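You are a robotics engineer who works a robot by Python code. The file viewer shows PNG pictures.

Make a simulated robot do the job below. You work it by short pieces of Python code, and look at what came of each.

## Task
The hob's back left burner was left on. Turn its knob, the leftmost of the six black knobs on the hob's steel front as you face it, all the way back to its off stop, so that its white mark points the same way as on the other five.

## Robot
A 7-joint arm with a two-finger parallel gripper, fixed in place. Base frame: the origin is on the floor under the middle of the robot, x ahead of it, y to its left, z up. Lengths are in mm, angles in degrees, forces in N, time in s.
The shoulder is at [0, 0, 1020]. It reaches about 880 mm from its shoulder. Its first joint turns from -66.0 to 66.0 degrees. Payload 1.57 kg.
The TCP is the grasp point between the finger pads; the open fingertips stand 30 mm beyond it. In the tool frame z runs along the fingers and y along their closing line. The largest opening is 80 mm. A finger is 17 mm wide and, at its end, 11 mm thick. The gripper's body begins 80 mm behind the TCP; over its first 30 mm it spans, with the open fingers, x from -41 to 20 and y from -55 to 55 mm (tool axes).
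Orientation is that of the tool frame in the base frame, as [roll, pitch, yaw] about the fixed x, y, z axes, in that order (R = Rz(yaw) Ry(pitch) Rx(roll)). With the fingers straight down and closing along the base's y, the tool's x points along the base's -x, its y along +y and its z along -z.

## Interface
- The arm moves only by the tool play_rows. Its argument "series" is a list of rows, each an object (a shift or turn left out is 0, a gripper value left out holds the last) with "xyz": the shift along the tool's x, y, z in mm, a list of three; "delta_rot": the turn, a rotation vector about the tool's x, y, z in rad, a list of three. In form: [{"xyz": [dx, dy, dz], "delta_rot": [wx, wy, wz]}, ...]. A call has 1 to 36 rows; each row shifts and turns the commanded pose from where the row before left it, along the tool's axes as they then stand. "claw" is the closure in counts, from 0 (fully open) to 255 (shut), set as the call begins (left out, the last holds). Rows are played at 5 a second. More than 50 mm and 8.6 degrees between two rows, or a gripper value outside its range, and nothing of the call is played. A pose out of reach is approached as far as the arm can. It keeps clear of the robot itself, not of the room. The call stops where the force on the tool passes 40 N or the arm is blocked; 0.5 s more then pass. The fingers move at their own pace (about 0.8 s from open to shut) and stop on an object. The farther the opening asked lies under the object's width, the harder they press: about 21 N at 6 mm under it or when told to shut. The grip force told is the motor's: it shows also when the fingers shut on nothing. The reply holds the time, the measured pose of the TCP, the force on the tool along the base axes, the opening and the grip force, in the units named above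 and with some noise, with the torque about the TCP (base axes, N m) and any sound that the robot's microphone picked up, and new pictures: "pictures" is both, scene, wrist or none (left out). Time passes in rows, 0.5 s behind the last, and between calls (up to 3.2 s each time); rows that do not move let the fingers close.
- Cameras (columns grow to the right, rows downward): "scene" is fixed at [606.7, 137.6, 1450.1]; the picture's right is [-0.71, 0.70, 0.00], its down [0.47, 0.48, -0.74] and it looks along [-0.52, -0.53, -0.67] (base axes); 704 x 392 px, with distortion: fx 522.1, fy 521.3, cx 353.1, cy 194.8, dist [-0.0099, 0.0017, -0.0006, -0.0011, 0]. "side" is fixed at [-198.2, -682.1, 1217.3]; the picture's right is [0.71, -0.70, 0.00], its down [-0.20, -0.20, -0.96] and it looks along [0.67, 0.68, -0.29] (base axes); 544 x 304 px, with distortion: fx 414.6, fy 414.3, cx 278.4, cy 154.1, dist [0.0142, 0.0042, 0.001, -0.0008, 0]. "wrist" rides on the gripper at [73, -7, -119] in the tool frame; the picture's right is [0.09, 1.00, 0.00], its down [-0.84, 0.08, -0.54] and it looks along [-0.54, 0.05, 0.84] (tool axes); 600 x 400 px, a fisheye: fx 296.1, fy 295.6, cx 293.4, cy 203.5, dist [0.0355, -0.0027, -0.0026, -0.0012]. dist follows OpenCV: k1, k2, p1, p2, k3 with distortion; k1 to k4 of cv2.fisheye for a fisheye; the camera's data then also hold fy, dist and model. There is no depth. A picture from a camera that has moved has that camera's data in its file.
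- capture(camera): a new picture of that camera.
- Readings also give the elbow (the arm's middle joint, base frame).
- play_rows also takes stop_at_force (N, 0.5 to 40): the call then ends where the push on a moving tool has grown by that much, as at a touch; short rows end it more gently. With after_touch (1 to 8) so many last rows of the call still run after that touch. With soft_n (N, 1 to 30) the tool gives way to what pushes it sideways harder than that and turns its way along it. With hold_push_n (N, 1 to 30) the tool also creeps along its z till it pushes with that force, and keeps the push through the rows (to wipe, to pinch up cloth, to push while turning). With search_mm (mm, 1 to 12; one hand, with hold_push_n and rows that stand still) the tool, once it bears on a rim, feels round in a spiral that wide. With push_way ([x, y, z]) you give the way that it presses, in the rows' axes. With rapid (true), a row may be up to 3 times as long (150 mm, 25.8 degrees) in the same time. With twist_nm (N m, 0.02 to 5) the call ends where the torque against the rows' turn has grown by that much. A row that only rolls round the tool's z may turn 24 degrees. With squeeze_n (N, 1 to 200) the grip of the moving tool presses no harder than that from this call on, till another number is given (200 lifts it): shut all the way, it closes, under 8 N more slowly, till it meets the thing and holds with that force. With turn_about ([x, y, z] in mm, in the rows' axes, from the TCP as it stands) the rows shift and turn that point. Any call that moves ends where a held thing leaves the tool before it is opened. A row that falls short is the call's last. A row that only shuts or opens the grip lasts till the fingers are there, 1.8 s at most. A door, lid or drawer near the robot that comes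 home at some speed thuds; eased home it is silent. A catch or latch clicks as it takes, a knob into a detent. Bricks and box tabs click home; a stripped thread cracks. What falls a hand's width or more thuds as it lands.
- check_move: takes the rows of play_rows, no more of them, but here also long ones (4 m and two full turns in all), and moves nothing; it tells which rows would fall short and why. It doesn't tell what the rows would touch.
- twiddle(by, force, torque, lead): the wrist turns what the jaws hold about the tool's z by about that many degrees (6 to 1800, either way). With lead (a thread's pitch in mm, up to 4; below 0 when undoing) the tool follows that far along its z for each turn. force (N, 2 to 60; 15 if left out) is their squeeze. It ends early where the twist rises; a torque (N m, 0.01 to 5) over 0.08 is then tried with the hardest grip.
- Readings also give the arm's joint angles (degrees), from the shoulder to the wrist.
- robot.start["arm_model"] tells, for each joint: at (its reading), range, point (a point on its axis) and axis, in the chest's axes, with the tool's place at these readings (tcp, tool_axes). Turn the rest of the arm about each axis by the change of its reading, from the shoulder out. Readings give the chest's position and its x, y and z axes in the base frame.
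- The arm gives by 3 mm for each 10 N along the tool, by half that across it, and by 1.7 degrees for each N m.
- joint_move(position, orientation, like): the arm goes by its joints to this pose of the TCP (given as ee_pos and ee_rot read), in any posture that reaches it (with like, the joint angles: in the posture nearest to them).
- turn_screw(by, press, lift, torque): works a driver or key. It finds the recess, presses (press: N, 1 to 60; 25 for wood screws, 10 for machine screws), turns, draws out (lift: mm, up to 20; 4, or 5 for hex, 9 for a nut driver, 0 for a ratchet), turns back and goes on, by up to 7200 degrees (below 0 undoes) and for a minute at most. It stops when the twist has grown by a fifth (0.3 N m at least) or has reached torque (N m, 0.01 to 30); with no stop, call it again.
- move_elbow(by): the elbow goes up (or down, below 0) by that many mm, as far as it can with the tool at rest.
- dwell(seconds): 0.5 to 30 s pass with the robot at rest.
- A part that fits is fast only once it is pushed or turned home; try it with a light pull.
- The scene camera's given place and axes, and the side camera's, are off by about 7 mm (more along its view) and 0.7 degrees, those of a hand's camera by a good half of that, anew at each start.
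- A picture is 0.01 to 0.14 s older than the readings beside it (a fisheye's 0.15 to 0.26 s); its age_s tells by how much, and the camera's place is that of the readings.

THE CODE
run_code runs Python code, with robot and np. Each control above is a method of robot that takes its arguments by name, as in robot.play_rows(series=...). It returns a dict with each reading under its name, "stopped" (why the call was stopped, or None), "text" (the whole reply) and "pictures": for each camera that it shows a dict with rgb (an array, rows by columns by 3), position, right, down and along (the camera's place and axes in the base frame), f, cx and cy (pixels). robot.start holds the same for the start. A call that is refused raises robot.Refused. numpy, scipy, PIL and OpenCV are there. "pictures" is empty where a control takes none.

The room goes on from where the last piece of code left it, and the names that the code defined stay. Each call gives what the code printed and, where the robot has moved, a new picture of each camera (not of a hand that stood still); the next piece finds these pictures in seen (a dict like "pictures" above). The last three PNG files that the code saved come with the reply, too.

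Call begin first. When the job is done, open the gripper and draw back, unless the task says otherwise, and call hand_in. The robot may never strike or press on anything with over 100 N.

Request:
begin()

```text
The code runs in /workdir/runs/start0.
t: 0.0
ee_pos: [296.2, -374.5, 1100.4]
ee_rot: [180.0, 0.0, 179.9]
ft_force: [0.0, 0.3, -0.1]
wrist_torque: [-0.03, 0.0, 0.01]
grip_width: 79.6
grip_force: 0.1
joint angles: [51.6, 22.8, 6.5, 69.6, 0.0, 81.2, -51.6]
elbow: [114.1, -148.5, 1337.4]
chest position: [1.1, -0.8, 1019.6]
chest axes: [[1.0, 0.0002, 0.0], [-0.0002, 1.0, 0.0], [0.0, 0.0, 1.0]]
at 0 s; pictures: scene, wrist, side
```

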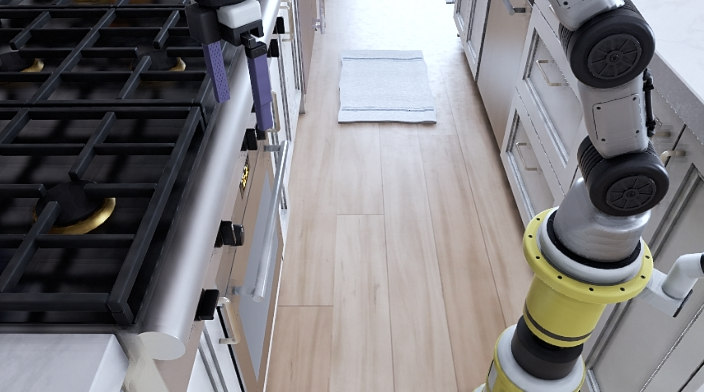

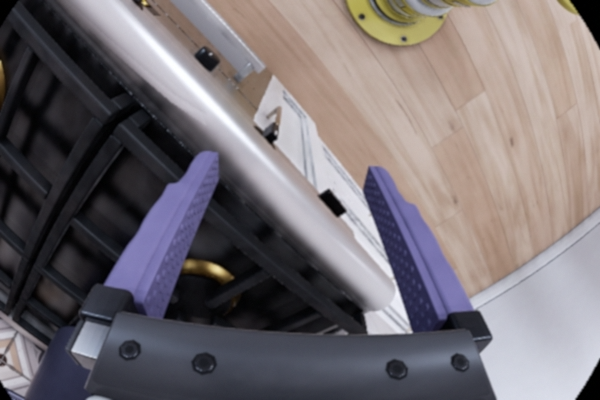

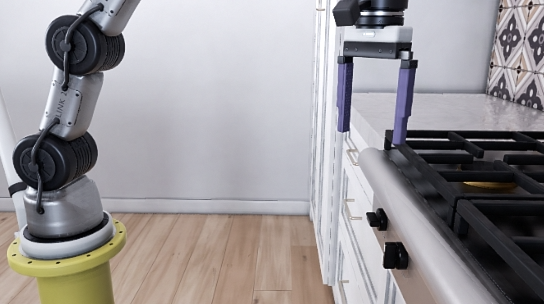

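```python
import pprint
from PIL import Image
s=robot.start
for k,v in s.items():
    if k!='pictures': print(k, v)
for c,p in s['pictures'].items():
    print(c,{k:(v if k!='rgb' else v.shape) for k,v in p.items()})
    im=Image.fromarray(p['rgb']); im=im.resize((im.width*2,im.height*2),Image.LANCZOS); im.save(f'{c}_big.png')
```

```text
stopped None
text t: 0.0
ee_pos: [296.2, -374.5, 1100.4]
ee_rot: [180.0, 0.0, 179.9]
ft_force: [0.0, 0.3, -0.1]
wrist_torque: [-0.03, 0.0, 0.01]
grip_width: 79.6
grip_force: 0.1
joint angles: [51.6, 22.8, 6.5, 69.6, 0.0, 81.2, -51.6]
elbow: [114.1, -148.5, 1337.4]
chest position: [1.1, -0.8, 1019.6]
chest axes: [[1.0, 0.0002, 0.0], [-0.0002, 1.0, 0.0], [0.0, 0.0, 1.0]]
t 0.0
ee_pos [296.2, -374.5, 1100.4]
ee_rot [180.0, 0.0, 179.9]
ft_force [0.0, 0.3, -0.1]
wrist_torque [-0.03, 0.0, 0.01]
grip_width 79.6
grip_force 0.1
joint angles [51.6, 22.8, 6.5, 69.6, 0.0, 81.2, -51.6]
elbow [114.1, -148.5, 1337.4]
chest position [1.1, -0.8, 1019.6]
chest axes [[1.0, 0.0002, 0.0], [-0.0002, 1.0, 0.0], [0.0, 0.0, 1.0]]
arm_model {'at': [51.55, 22.76, 6.47, 69.6, 0.0, 81.17, -51.57], 'range': [[-64.0, 64.0], [-84.0, 118.0], [-26.0, 95.0], [2.0, 147.0], [-164.0, 164.0], [-115.0, 115.0], [-172.0, 172.0]], 'point': [[0.0, 0.0, -118.0], [0.0, 0.0, 0.0], [44.5, -56.0, 170.4], [116.1, -146.3, 317.7], [175.9, -221.6, 331.7], [297.3, -374.4, 301.4], [297.3, -374.4, 235.4]], 'axis': [[0.0, 0.0, -1.0], [0.7832, 0.6218, 0.0], [0.7832, 0.6218, 0.0], [0.7832, 0.6218, 0.0], [0.6144, -0.7739, -0.1535], [0.7832, 0.6218, 0.0], [0.0, 0.0, -1.0]], 'slides': [False, False, False, False, False, False, False], 'tcp': [297.3, -374.5, 80.4], 'tool_axes': [[-1.0, -0.0002, 0.0], [-0.0002, 1.0, 0.0], [0.0, 0.0, -1.0]]}
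scene {'position': array([ 606.7,  137.6, 1450.1]), 'right': array([-0.7117,  0.7025,  0.    ]), 'down': array([ 0.4711,  0.4772, -0.7419]), 'along': array([-0.5212, -0.528 , -0.6706]), 'f': 522.1, 'cx': 353.1, 'cy': 194.8, 'fy': 521.3, 'dist': array([-0.0099,  0.0017, -0.0006, -0.0011,  0.    ]), 'model': 'radial', 'age_s': 0.048, 'rgb': (392, 704, 3)}
wrist {'position': array([ 224.7, -381.1, 1221.5]), 'right': array([-9.330e-02,  9.956e-01,  7.000e-04]), 'down': array([0.8375, 0.0782, 0.5409]), 'along': array([ 0.5384,  0.051 , -0.8411]), 'f': 296.1, 'cx': 293.4, 'cy': 203.5, 'fy': 295.6, 'dist': array([ 0.0355, -0.0027, -0.0026, -0.0012]), 'model': 'fisheye', 'age_s': 0.228, 'rgb': (400, 600, 3)}
side {'position': array([-198.2, -682.1, 1217.3]), 'right': array([ 0.7139, -0.7003,  0.    ]), 'down': array([-0.2011, -0.205 , -0.9579]), 'along': array([ 0.6708,  0.6838, -0.2871]), 'f': 414.6, 'cx': 278.4, 'cy': 154.1, 'fy': 414.3, 'dist': array([ 0.0142,  0.0042,  0.001 , -0.0008,  0.    ]), 'model': 'radial', 'age_s': 0.036, 'rgb': (304, 544, 3)}
at 0 s; pictures: scene_big.png, wrist_big.png, side_big.png
```

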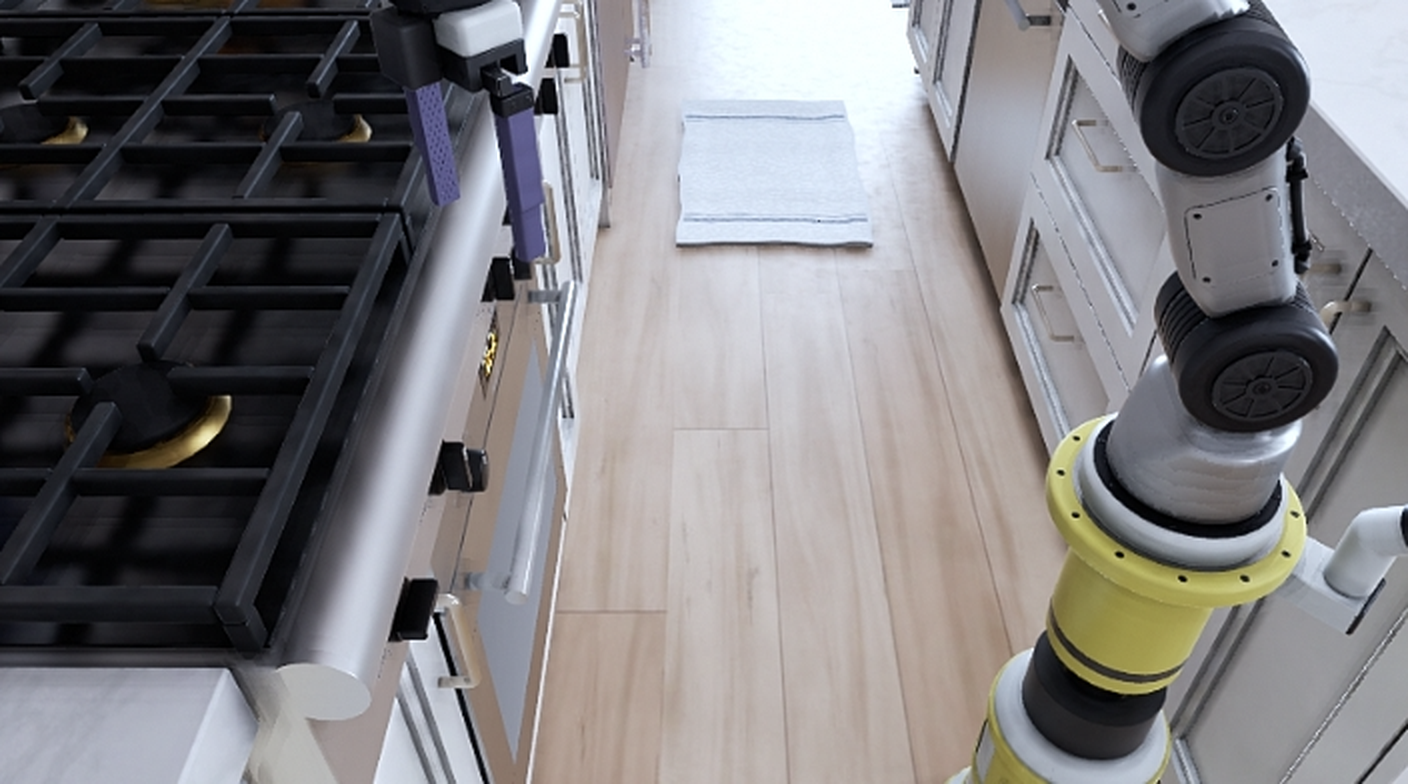

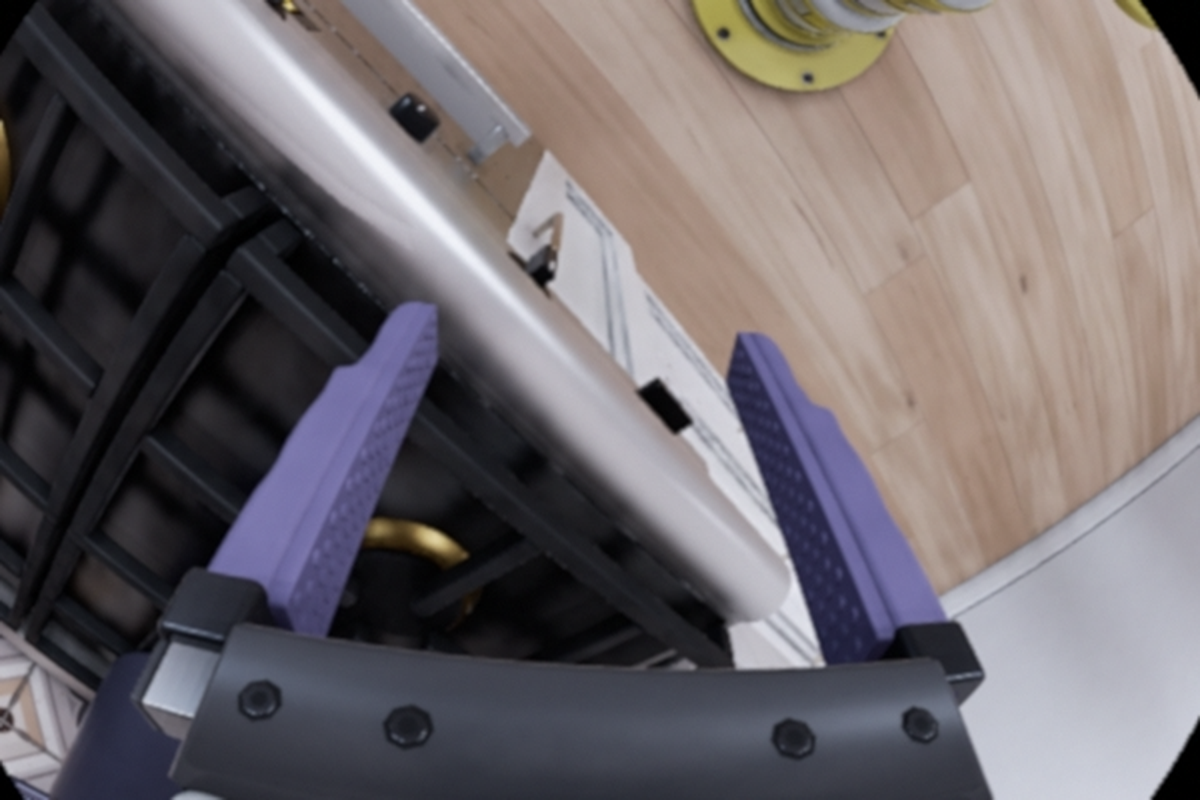

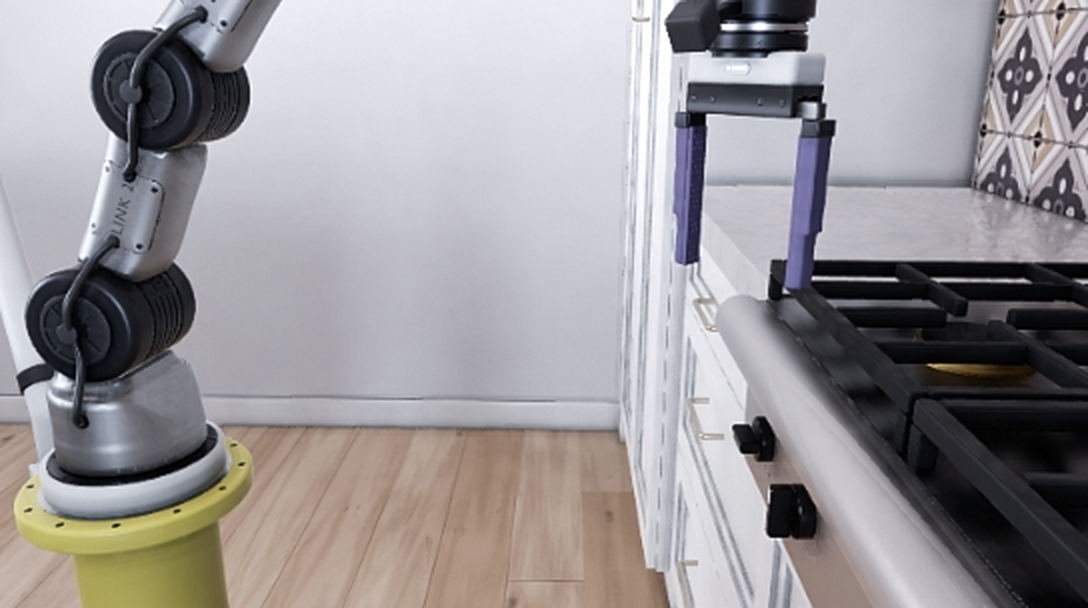

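```python
import cv2
from scipy.spatial.transform import Rotation as Ro
np.set_printoptions(precision=3,suppress=True,linewidth=150)
def K(p): return np.array([[p['f'],0,p['cx']],[0,p['fy'],p['cy']],[0,0,1.]])
def Rc(p): return np.stack([p['right'],p['down'],p['along']],1)
def ray(p,u,v):
    pt=np.array([[[u,v]]],float)
    if p['model']=='fisheye': n=cv2.fisheye.undistortPoints(pt,K(p),np.array(p['dist'],float))[0,0]
    else: n=cv2.undistortPoints(pt,K(p),np.array(p['dist'],float))[0,0]
    d=Rc(p)@np.array([n[0],n[1],1]); return np.array(p['position'],float),d/np.linalg.norm(d)
def proj(p,X):
    X=np.atleast_2d(np.array(X,float)); c=(X-p['position'])@Rc(p)
    if p['model']=='fisheye': o=cv2.fisheye.projectPoints(c[:,None,:],np.zeros(3),np.zeros(3),K(p),np.array(p['dist'],float))[0]
    else: o=cv2.projectPoints(c[:,None,:],np.zeros(3),np.zeros(3),K(p),np.array(p['dist'],float))[0]
    return o[:,0,:]
def tri(rs):
    A=np.zeros((3,3));b=np.zeros(3)
    for o,d in rs:
        M=np.eye(3)-np.outer(d,d);A+=M;b+=M@o
    X=np.linalg.solve(A,b)
    return X,[float(np.linalg.norm(np.cross(X-o,d))) for o,d in rs]
def crop(p,box,sc,name):
    im=Image.fromarray(p['rgb']).crop(box); im=im.resize((im.width*sc,im.height*sc),Image.BICUBIC); im.save(name)
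P0=s['pictures']
crop(P0['scene'],(170,200,290,340),7,'a.png')
crop(P0['side'],(340,190,440,290),8,'b.png')
print(tri([ray(P0['scene'],207,305),ray(P0['side'],377,219)]))
print(tri([ray(P0['scene'],232,233),ray(P0['side'],396,256)]))
print(tri([ray(P0['scene'],232,233),ray(P0['side'],377,219)]))
print(tri([ray(P0['scene'],250,140),ray(P0['side'],396,256)]))
```

```text
(array([ 449.274, -296.858,  869.693]), [2.9889601238779617, 2.988960123877968])
(array([ 349.615, -390.594,  868.563]), [1.9807003347350722, 1.980700334735233])
(array([ 367.535, -345.352,  913.481]), [2.478561606898104, 2.478561606897918])
(array([ 238.748, -460.241,  947.267]), [8.927025701312555, 8.927025701312525])
at 0 s; pictures: a.png, b.png
```

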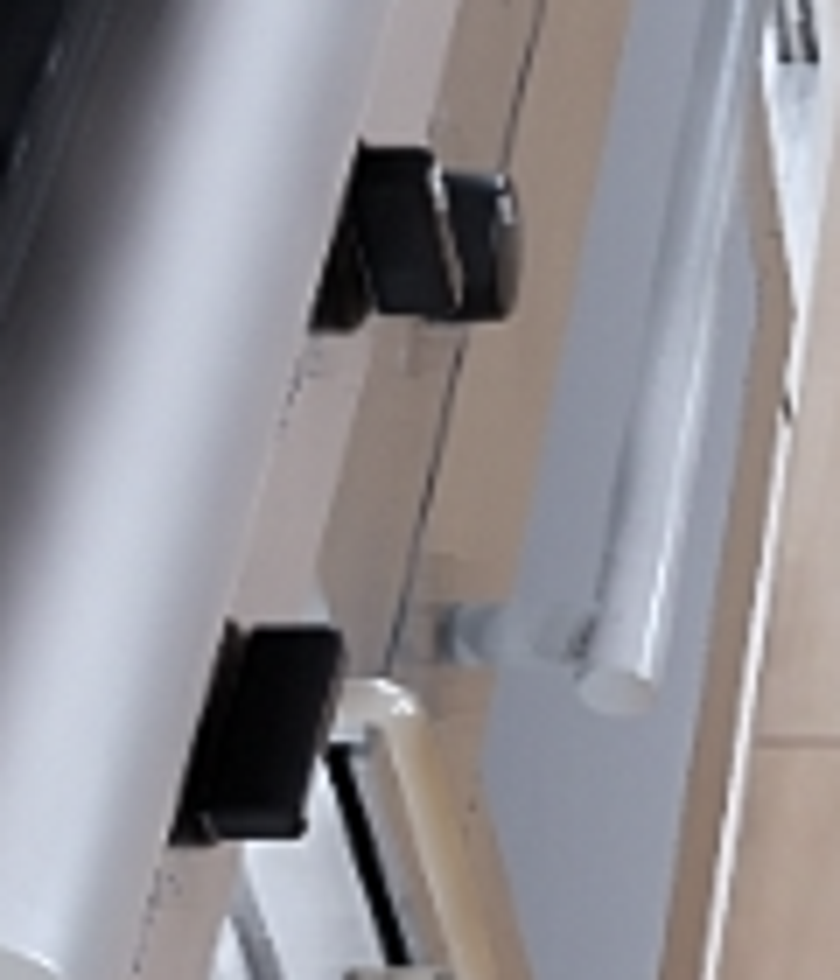

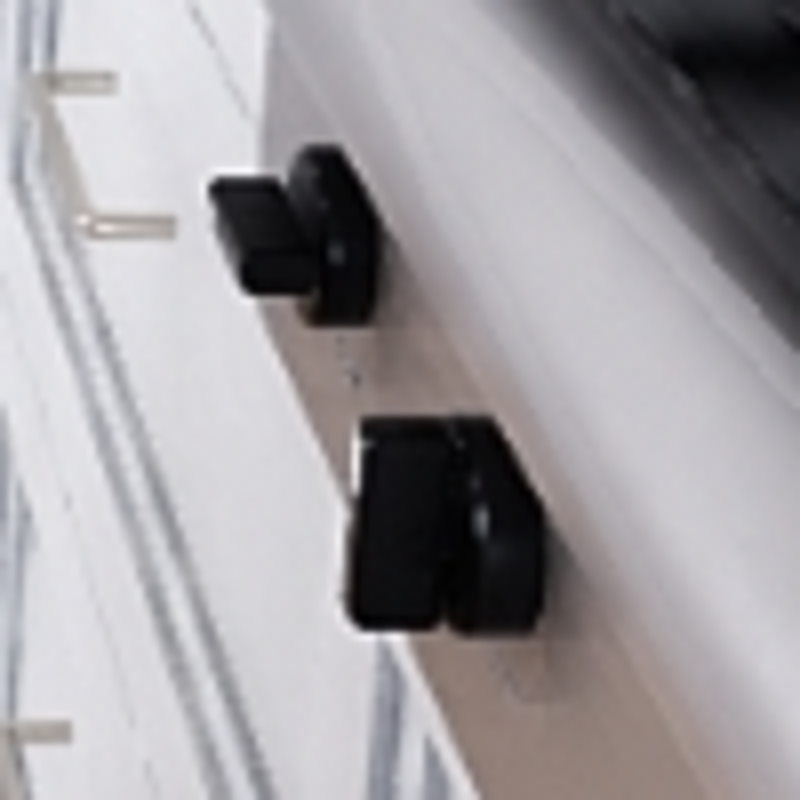

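```python
from scipy.optimize import least_squares
am=s['arm_model']; chest=np.array(s['chest position'])
q0=np.array(am['at']); pts=np.array(am['point']); axs=np.array(am['axis']); rng=np.array(am['range'])
def fk(q,allp=False):
    R=np.eye(3);t=np.zeros(3);J=[]
    for i in range(7):
        J.append(R@pts[i]+t+chest)
        Ri=Ro.from_rotvec(axs[i]/np.linalg.norm(axs[i])*np.radians(q[i]-q0[i])).as_matrix()
        ti=pts[i]-Ri@pts[i]
        t=R@ti+t;R=R@Ri
    p=R@np.array(am['tcp'])+t+chest; Rt=R@np.array(am['tool_axes']).T
    return (p,Rt,np.array(J)) if allp else (p,Rt)
def ik(p,R,qi):
    def f(q):
        a,b=fk(q); return np.r_[(a-p),300*Ro.from_matrix(b@R.T).as_rotvec(),0.01*(q-qi)]
    r=least_squares(f,np.clip(qi,rng[:,0]+.1,rng[:,1]-.1),bounds=(rng[:,0],rng[:,1]))
    return r.x,np.linalg.norm(r.fun[:6])
def eul(e): return Ro.from_euler('xyz',e,degrees=True).as_matrix()
def toE(R): return Ro.from_matrix(R).as_euler('xyz',degrees=True)
az=np.radians(-45.4)
n=np.array([np.cos(az),np.sin(az),0]); up=np.array([0,0,1.]); L=np.cross(up,n)
def toolR(pitch=0,roll=0,yaw=0):
    # z along n, x up; pitch>0 looks down; roll about tool z
    R=np.stack([up,np.cross(n,up),n],1)
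    return Ro.from_rotvec(up*np.radians(yaw)).as_matrix()@Ro.from_rotvec(L*np.radians(pitch)).as_matrix()@R@Ro.from_rotvec([0,0,np.radians(roll)]).as_matrix()
k1=np.array([449.3,-296.9,869.5])
print(L, toolR())
for d,h,pi in [(0,0,0),(50,0,0),(100,0,0),(130,0,0),(100,30,20),(150,50,20),(100,0,10),(120,100,45)]:
  for qi in ([30,20,60,100,0,-60,0],[30,0,20,140,0,-60,180-10],[30,0,20,140,0,-60,-170]):
    q,e=ik(k1-d*n+h*up,toolR(pi),np.array(qi,float)); print(d,h,pi,q.round(0),round(e,2))
print(toE(toolR()), fk(q0))
```

```text
[ 0.712  0.702 -0.   ] [[ 0.    -0.712  0.702]
 [ 0.    -0.702 -0.712]
 [ 1.     0.     0.   ]]
0 0 0 [  24.   69.   -9.  131.   22. -101. -172.] 22.01
0 0 0 [ 25.   8.  95.  57.  22. -71. 172.] 4.02
0 0 0 [  24.   69.   -9.  131.   22. -101. -172.] 22.01
50 0 0 [  22.   66.   -3.  136.   25. -108. -172.] 0.16
50 0 0 [ 21.   3.  95.  69.  27. -77. 172.] 13.61
50 0 0 [  22.   67.   -4.  137.   25. -108. -172.] 0.1
100 0 0 [  17.   33.   54.  110.   30. -104. -172.] 0.0
100 0 0 [ 15.  -2.  95.  79.  32. -82. 172.] 25.54
100 0 0 [  17.   38.   47.  114.   30. -107. -171.] 0.0
130 0 0 [  13.   33.   55.  113.   34. -108. -168.] 0.0
130 0 0 [ 11.  -5.  95.  85.  37. -84. 172.] 33.71
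130 0 0 [  13.   36.   52.  115.   35. -109. -167.] 0.0
100 30 20 [  18.   44.    3.  147.   26.  -83. -172.] 10.16
100 30 20 [ 18. -12.  78.  99.  31. -57. 172.] 0.01
100 30 20 [  18.   44.    3.  147.   26.  -83. -172.] 10.16
150 50 20 [  12.   29.   19.  146.   32.  -82. -172.] 0.02
150 50 20 [ 12. -19.  76. 111.  37. -60. 172.] 0.01
150 50 20 [  12.   29.   19.  146.   32.  -82. -172.] 0.0
100 0 10 [  17.   36.   38.  123.   28.  -95. -172.] 0.01
100 0 10 [ 16. -11.  95.  84.  32. -69. 172.] 10.34
100 0 10 [  17.   36.   38.  123.   28.  -95. -172.] 0.0
120 100 45 [ 21. -23.  59. 103. -92.  17. -70.] 0.0
120 100 45 [ 21.  10.   6. 136.  49. -22. 150.] 0.01
120 100 45 [  32.   18.   -9.  146.    4.  -20. -172.] 48.12
solution.py:74: UserWarning: Gimbal lock detected. Setting third angle to zero since it is not possible to uniquely determine all angles.
[134.6 -90.    0. ] (array([ 298.4, -375.3, 1100. ]), array([[-1., -0.,  0.],
       [-0.,  1.,  0.],
       [ 0.,  0., -1.]]))
at 0 s; pictures: none, as the robot has not moved
```

```python
import warnings; warnings.filterwarnings('ignore')
def hob(X): d=np.array(X)-k1; return np.array([d@n,d@L,X[2]])
def unhob(a,b,z): X=k1+a*n+b*L; X[2]=z; return X
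X,e=tri([ray(P0['scene'],158,345),ray(P0['side'],370,160)]);print('bullnose end',hob(X),e)
X,e=tri([ray(P0['scene'],286,143),ray(P0['wrist'],262,67)]);print('oven handle right end',hob(X),e)
X,e=tri([ray(P0['scene'],252,140),ray(P0['wrist'],207,58)]);print('knob?',hob(X),e)
X,e=tri([ray(P0['scene'],271,48),ray(P0['wrist'],270,133)]);print('knob?',hob(X),e)
X,e=tri([ray(P0['scene'],279,25),ray(P0['wrist'],333,202)]);print('knob?',hob(X),e)
state={'r':s}
def cur():
    r=state['r']; return np.array(r['ee_pos'],float),eul(r['ee_rot'])
def mkrows(p,R,wps,step=30,ang=6):
    rows=[]
    for (p1,R1) in wps:
        rv=Ro.from_matrix(R.T@R1).as_rotvec()
        N=max(1,int(np.ceil(max(np.linalg.norm(p1-p)/step,np.degrees(np.linalg.norm(rv))/ang))))
        pa,Ra=p,R
        for i in range(1,N+1):
            pb=p+(p1-p)*i/N; Rb=R@Ro.from_rotvec(rv*i/N).as_matrix()
            rows.append({'xyz':[float(x) for x in Ra.T@(pb-pa)],'delta_rot':[float(x) for x in Ro.from_matrix(Ra.T@Rb).as_rotvec()]})
            pa,Ra=pb,Rb
        p,R=p1,R1
    return rows
def rep(r):
    state['r']=r
    p,R=cur()
    print('t',r['t'],'hob',hob(p),'stopped',r['stopped'],'F',r['ft_force'],'T',r['wrist_torque'],'grip',r['grip_width'],r['grip_force'],'q',r['joint angles'])
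def go(wps,step=30,ang=6,**kw):
    rows=mkrows(*cur(),wps,step,ang)
    assert len(rows)<=36,len(rows)
    r=robot.play_rows(series=rows,**kw); rep(r); return r
wps=[(unhob(-150,-80,1080),toolR(90,180)),(unhob(-120,-60,900),toolR(33,180))]
rows=mkrows(*cur(),wps); print(len(rows))
print(robot.check_move(series=rows)['text'])
q=q0.copy()
for w in wps:
    q,e=ik(*w,q); print(q.round(0),e)
```

```text
bullnose end [  7.318 114.992 954.263] [6.964003432193584, 6.96400343219367]
oven handle right end [ -76.039 -214.635  984.064] [13.724840260117418, 13.724840260117357]
knob? [ -29.291 -251.556  960.79 ] [0.692569361499896, 0.6925693615000811]
knob? [ -80.799 -202.635 1143.247] [4.957275434669526, 4.957275434669407]
knob? [ -93.138 -194.753 1178.215] [7.167431633209377, 7.167431633209544]
18
would fall short: row 17 (row 17: joint 3 at its end (1 is at the shoulder); short by 6.0 mm and 2.0 degrees; another posture of the arm reaches the last pose)
[41.  4. 13. 93.  0. 70.  5.] 0.002249624581474148
[ 32. -13.  64. 113.  16. -42.  -5.] 0.005194808622064892
at 0 s; pictures: scene, wrist, side
```

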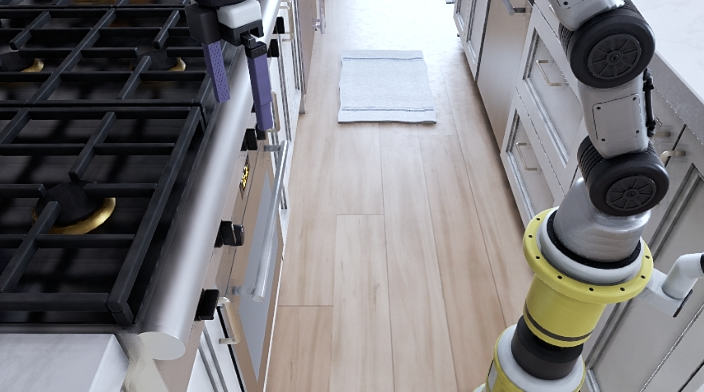

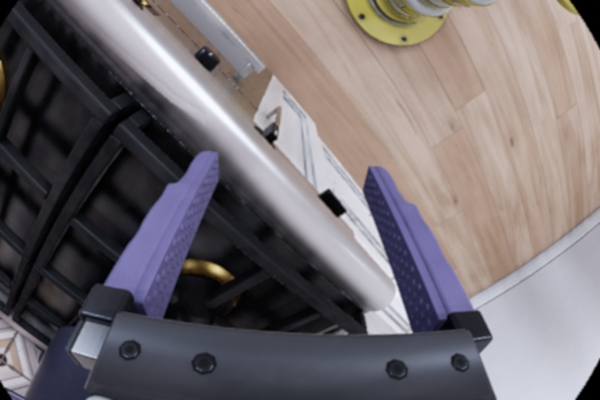

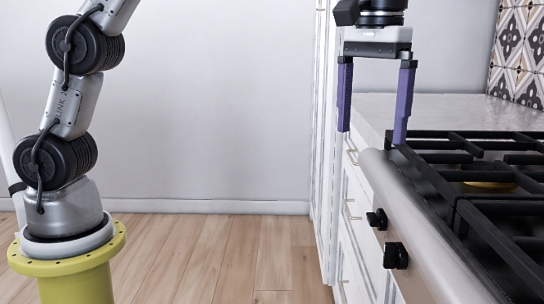

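```python
for nm,a,b,c in [('k1',(207,305),(377,219),(333,202)),('k2',(228,233),(396,256),(270,133))]:
    X,e=tri([ray(P0['scene'],*a),ray(P0['side'],*b),ray(P0['wrist'],*c)]);print(nm,hob(X),e)
X,e=tri([ray(P0['scene'],259,299),ray(P0['wrist'],262,67)]);print('oven handle left end',hob(X),e)
X,e=tri([ray(P0['scene'],240,235),ray(P0['wrist'],207,58)]);print('oven knob',hob(X),e)
r=go([(unhob(-150,-80,1080),toolR(90,180)),(unhob(-130,-65,960),toolR(52,180))])
```

```text
k1 [  0.579  -4.159 867.675] [3.6884110059034305, 4.89568712992839, 4.221546464110293]
k2 [   0.629 -139.325  868.081] [2.326383523084853, 3.2936902352540343, 3.7179873221030015]
oven handle left end [  -5.446 -205.36   607.772] [0.3749878103710321, 0.3749878103711826]
oven knob [  34.636 -282.961  709.225] [3.4240192343217926, 3.4240192343216274]
t 3.5 hob [-128.468  -63.195  960.8  ] stopped None F [0.5, 0.5, 0.3] T [-0.06, 0.02, 0.0] grip 79.6 0.1 q [34.9, -26.8, 60.5, 102.2, -45.3, 9.1, 53.1]
at 4 s; pictures: scene, wrist, side
```

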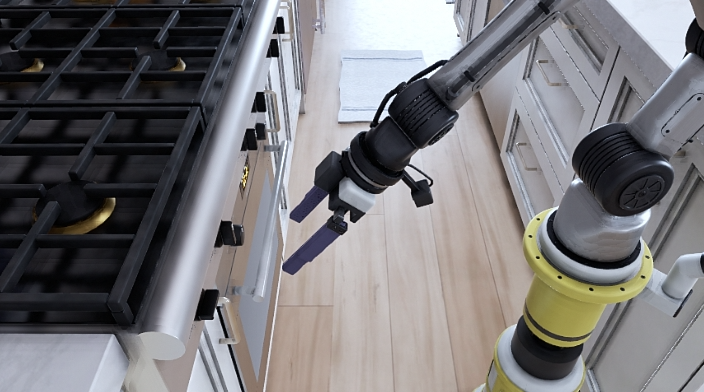

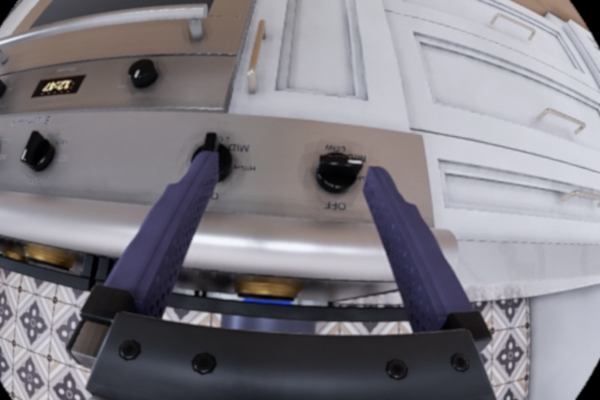

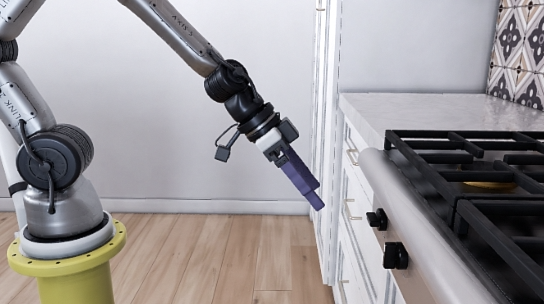

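```python
W1=seen['wrist']; S1=dict(seen)
def crop(p,box,sc,name,rot=0,gam=1):
    a=(255*(p['rgb']/255.)**gam).astype(np.uint8)
    im=Image.fromarray(a).crop(box); im=im.resize((im.width*sc,im.height*sc),Image.BICUBIC)
    if rot: im=im.rotate(rot,expand=True)
    im.save(name)
crop(W1,(170,110,420,240),5,'a.png',180,0.7)
q=np.array(state['r']['joint angles'])
for w in [(unhob(-100,-20,880),toolR(33,180)),(unhob(-80,0,870),toolR(0,180)),(unhob(-80,0,870),toolR(0,90)),(unhob(0,0,870),toolR(0,90)),(unhob(0,0,870),toolR(0,180)),(unhob(0,0,870),toolR(0,-90))]:
    for qi in (q,np.array([25,20,60,100,20,-80,0.])):
        qq,e=ik(*w,qi); print(qq.round(0),round(e,2))
    print(robot.check_move(series=mkrows(*cur(),[w]))['text'])
```

```text
[  25.  -31.   95.   85. -142.   29.  158.] 0.01
[ 25.   7.  49. 117.  23. -50.  -4.] 0.0
every row is in reach
[ 19.   3.  94.  77.  27. -84.  -3.] 0.01
[ 19.  23.  67.  97.  27. -96.   3.] 0.0
would fall short: row 8, 9 (row 8: joint 3, 7 at its end (1 is at the shoulder); short by 12.0 mm and 6.0 degrees; another posture of the arm reaches the last pose)
[  19.    2.   95.   76. -153.   84.   87.] 0.01
[ 19.  29.  59. 103.  27. -99. -85.] 0.0
every row is in reach
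[  25.   12.   88.   64. -159.   75.   84.] 0.01
[ 25.  33.  54.  92.  20. -88. -91.] 0.0
every row is in reach
[  25.    8.   95.   57. -158.   71.  172.] 3.83
[ 25.  29.  59.  88.  20. -86.  -1.] 0.0
every row is in reach
[ 25.  12.  88.  64.  21. -75.  84.] 0.0
[ 25.  26.  64.  84.  20. -84.  88.] 0.0
every row is in reach
at 4 s; pictures: scene, wrist, side, a.png
```

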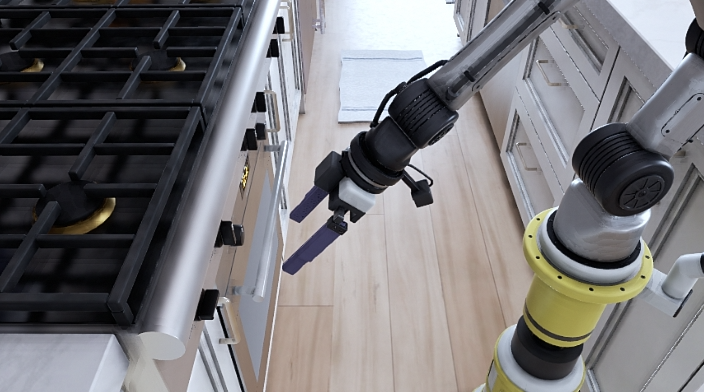

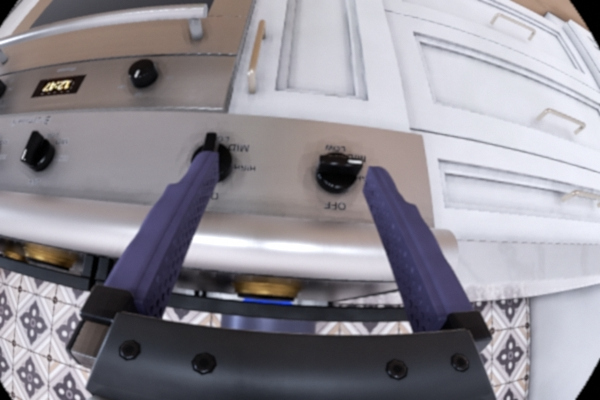

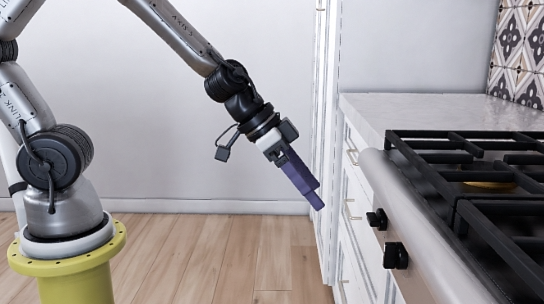

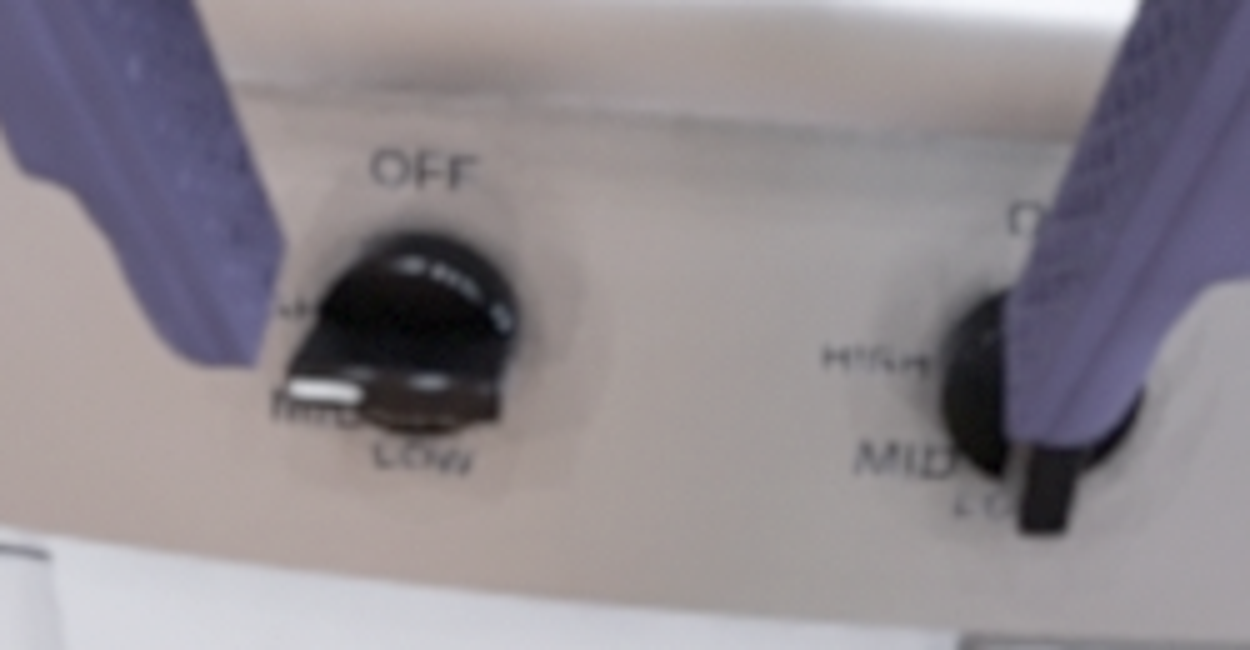

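```python
q=np.array(state['r']['joint angles'])
tp,tR=unhob(-110,-10,875),toolR(30,180)
qq,e=ik(tp,tR,np.array([25,20,50,110,20,-60,0.])); print(qq,e)
for t in np.linspace(0,1,6):
    p,R,J=fk(q+(qq-q)*t,True); print(hob(p+30*R[:,2]).round(0),hob(J[5]).round(0),J[3].round(0))
r=robot.joint_move(position=list(tp),orientation=list(toE(tR)),like=list(qq)); rep(r)
```

```text
[ 21.079  10.526  47.619 119.591  24.885 -57.941  -1.105] 0.000501396247871257
[-109.  -63.  936.] [-264.  -63. 1134.] [  36.  -25. 1322.]
[-111.   -3.  908.] [-263.  -49. 1102.] [  66.  -42. 1321.]
[-105.   33.  891.] [-267.  -37. 1070.] [  97.  -55. 1315.]
[-95.  43. 879.] [-275.  -26. 1040.] [ 129.  -65. 1305.]
[-86.  27. 868.] [-287.  -17. 1012.] [ 161.  -72. 1292.]
[-84. -10. 860.] [-301.  -10.  985.] [ 193.  -75. 1275.]
t 5.8 hob [-109.534  -10.099  874.2  ] stopped None F [0.4, 0.1, 0.4] T [-0.02, 0.0, -0.04] grip 79.6 0.1 q [21.0, 8.9, 50.1, 117.6, 25.4, -56.9, -1.9]
at 6 s; pictures: scene, wrist, side
```

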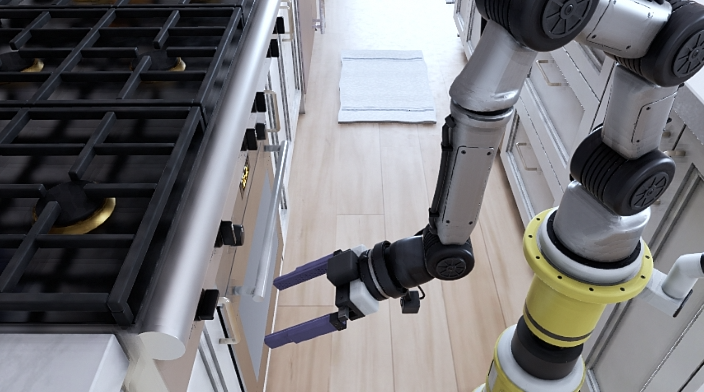

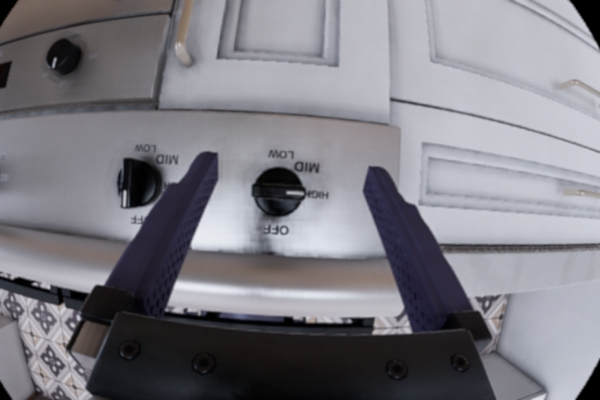

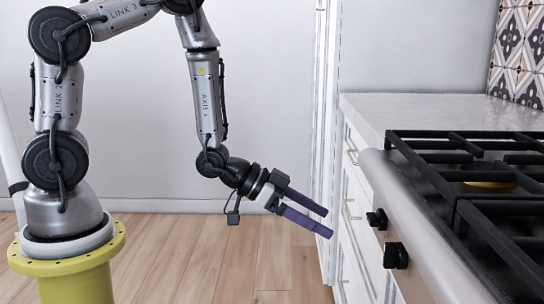

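```python
W2=seen['wrist']; S2=dict(seen)
crop(W2,(230,140,340,250),9,'a.png',0,0.6)
crop(W2,(90,130,200,240),9,'b.png',0,0.6)
crop(W1,(290,125,400,235),9,'c.png',0,0.6)
print(hob(W2['position']),hob(W1['position']))
```

```text
[-249.283  -17.085  871.   ] [-261.011  -69.282 1008.4  ]
at 6 s; pictures: a.png, b.png, c.png
```

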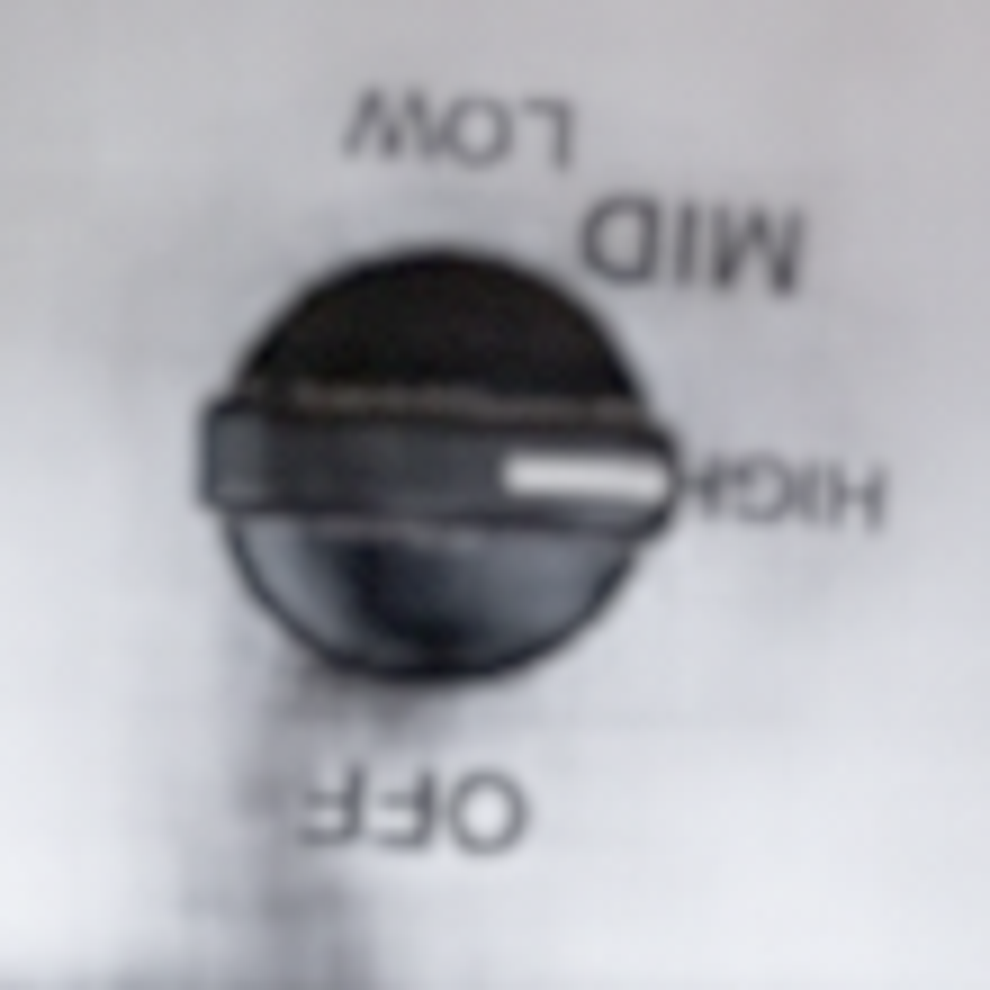

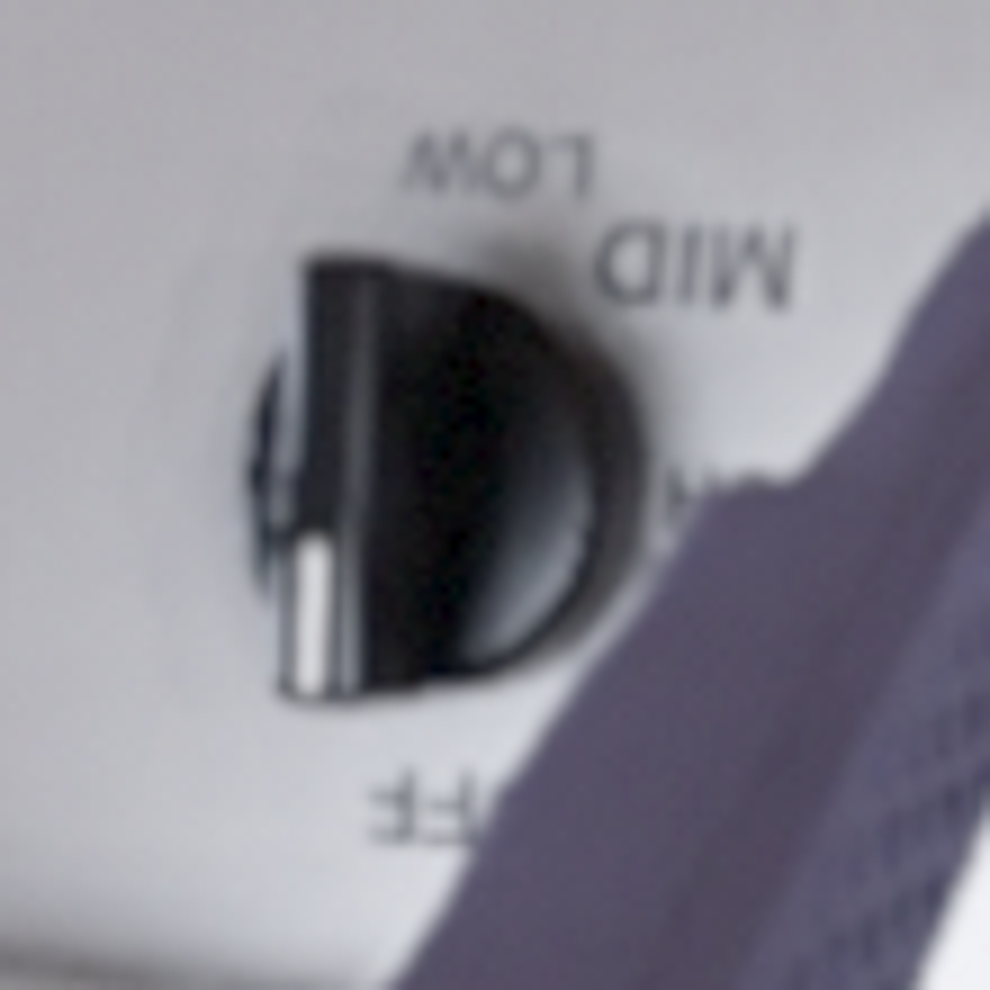

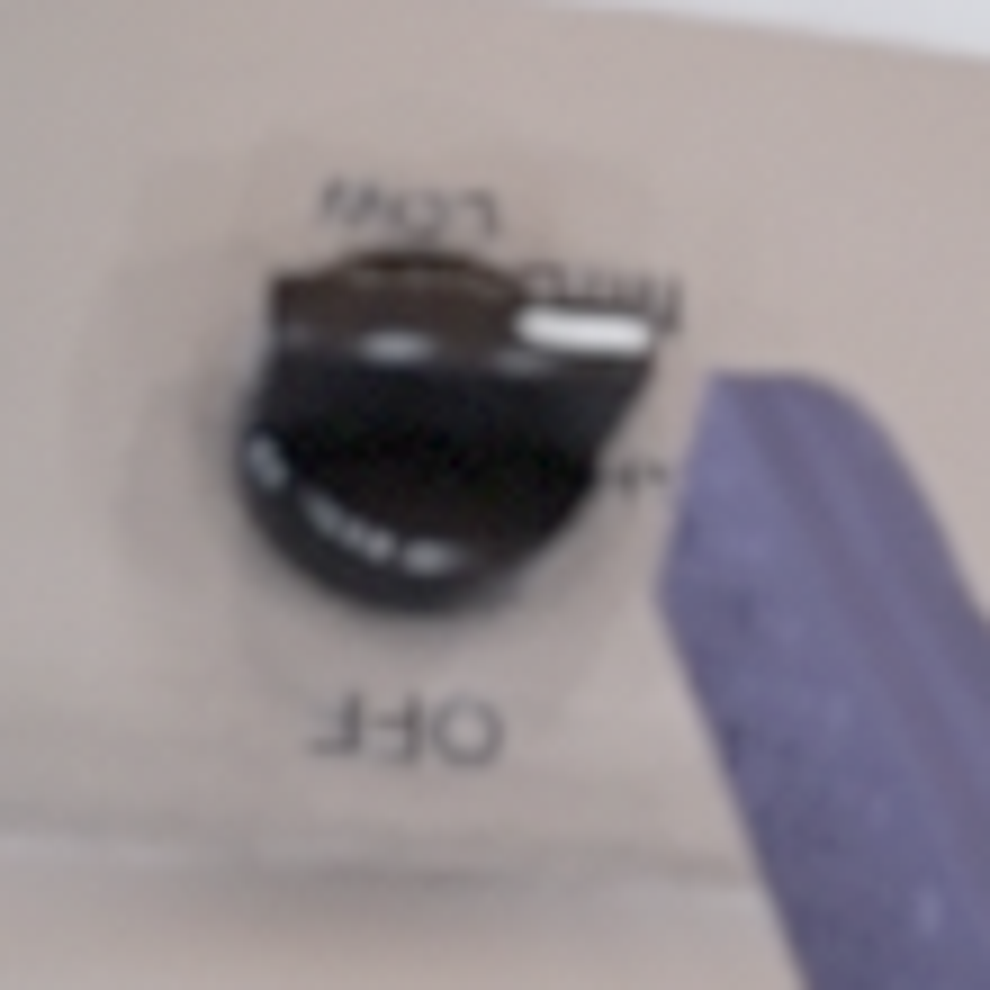

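```python
views=[W1,W2]
def snap():
    robot.dwell(seconds=0.5)
    r=robot.capture(camera='wrist'); views.append(r['pictures']['wrist']); return r
r=go([(unhob(-95,-130,875),toolR(20,180))]); snap()
r=go([(unhob(-80,0,869),toolR(0,180))]); snap()
r=go([(unhob(-80,0,869),toolR(0,135))],ang=8); snap()
r=go([(unhob(-80,0,869),toolR(0,90))],ang=8); snap()
im=Image.new('RGB',(1200,800))
for i,v in enumerate(views[2:6]): im.paste(Image.fromarray(v['rgb']),((i%2)*600,(i//2)*400))
im.save('a.png')
```

```text
t 7.3 hob [ -96.036 -130.428  874.4  ] stopped None F [0.5, 0.1, -0.8] T [0.0, -0.01, 0.04] grip 79.6 0.0 q [50.7, 11.3, 57.2, 116.0, -5.7, -74.3, -0.1]
t 9.1 hob [-79.269   0.083 867.9  ] stopped None F [0.5, 0.8, 0.9] T [-0.01, 0.01, 0.01] grip 79.6 0.1 q [18.7, 24.0, 66.1, 96.7, 27.4, -96.2, 2.8]
t 11.2 hob [-79.757  -0.981 870.8  ] stopped None F [-0.2, 0.5, 0.8] T [0.01, 0.02, -0.01] grip 79.6 0.1 q [19.2, 26.3, 62.6, 99.7, 26.3, -97.9, -41.3]
t 13.3 hob [-79.413   0.365 868.6  ] stopped None F [0.1, 1.0, -0.3] T [0.03, 0.0, 0.03] grip 79.6 0.2 q [19.0, 28.7, 58.9, 102.4, 26.6, -98.5, -85.3]
at 14 s; pictures: scene, wrist, side, a.png
```

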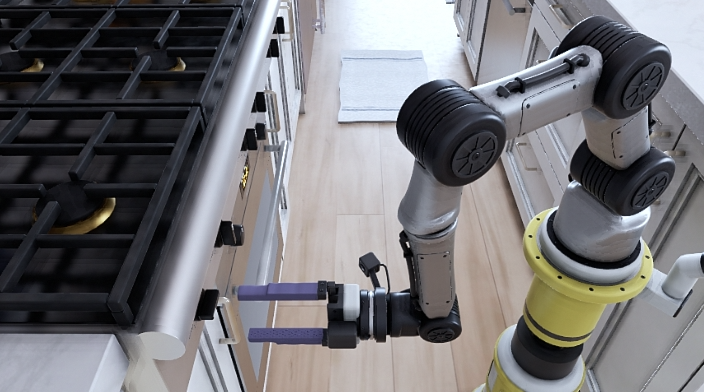

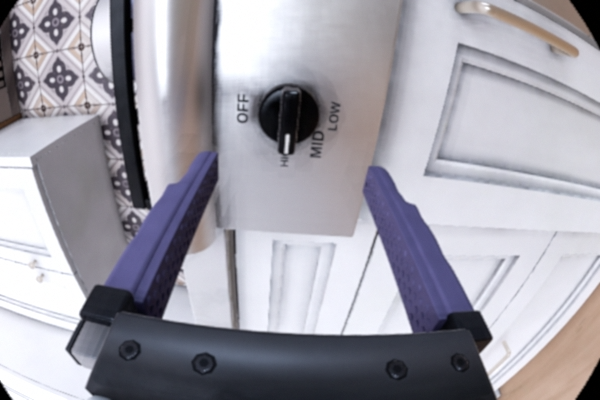

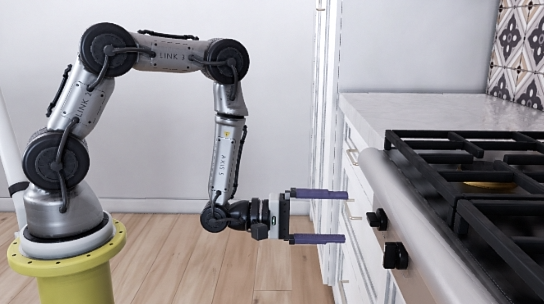

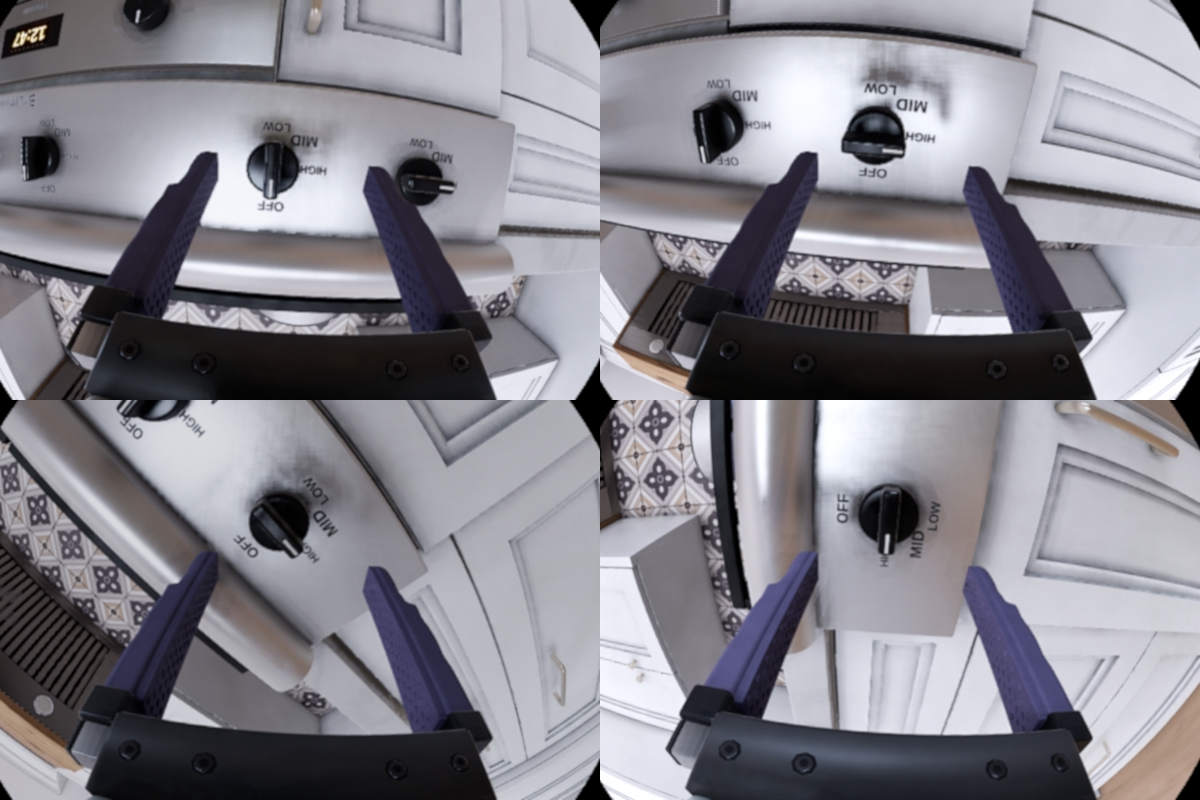

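```python
def mont(items,name,sz=100,sc=6,gam=0.65,cols=2):
    im=Image.new('RGB',(sz*sc*cols,sz*sc*((len(items)+cols-1)//cols)))
    for i,(v,x0,y0) in enumerate(items):
        a=(255*(v['rgb']/255.)**gam).astype(np.uint8)
        im.paste(Image.fromarray(a).crop((x0,y0,x0+sz,y0+sz)).resize((sz*sc,sz*sc),Image.BICUBIC),((i%cols)*sz*sc,(i//cols)*sz*sc))
    im.save(name)
mont([(views[2],370,130),(views[3],230,80),(views[4],230,70),(views[5],235,65)],'a.png',sz=110,sc=6)
mont([(views[2],225,110),(views[3],70,70)],'b.png',sz=110,sc=6)
```

```text
at 14 s; pictures: a.png, b.png
```

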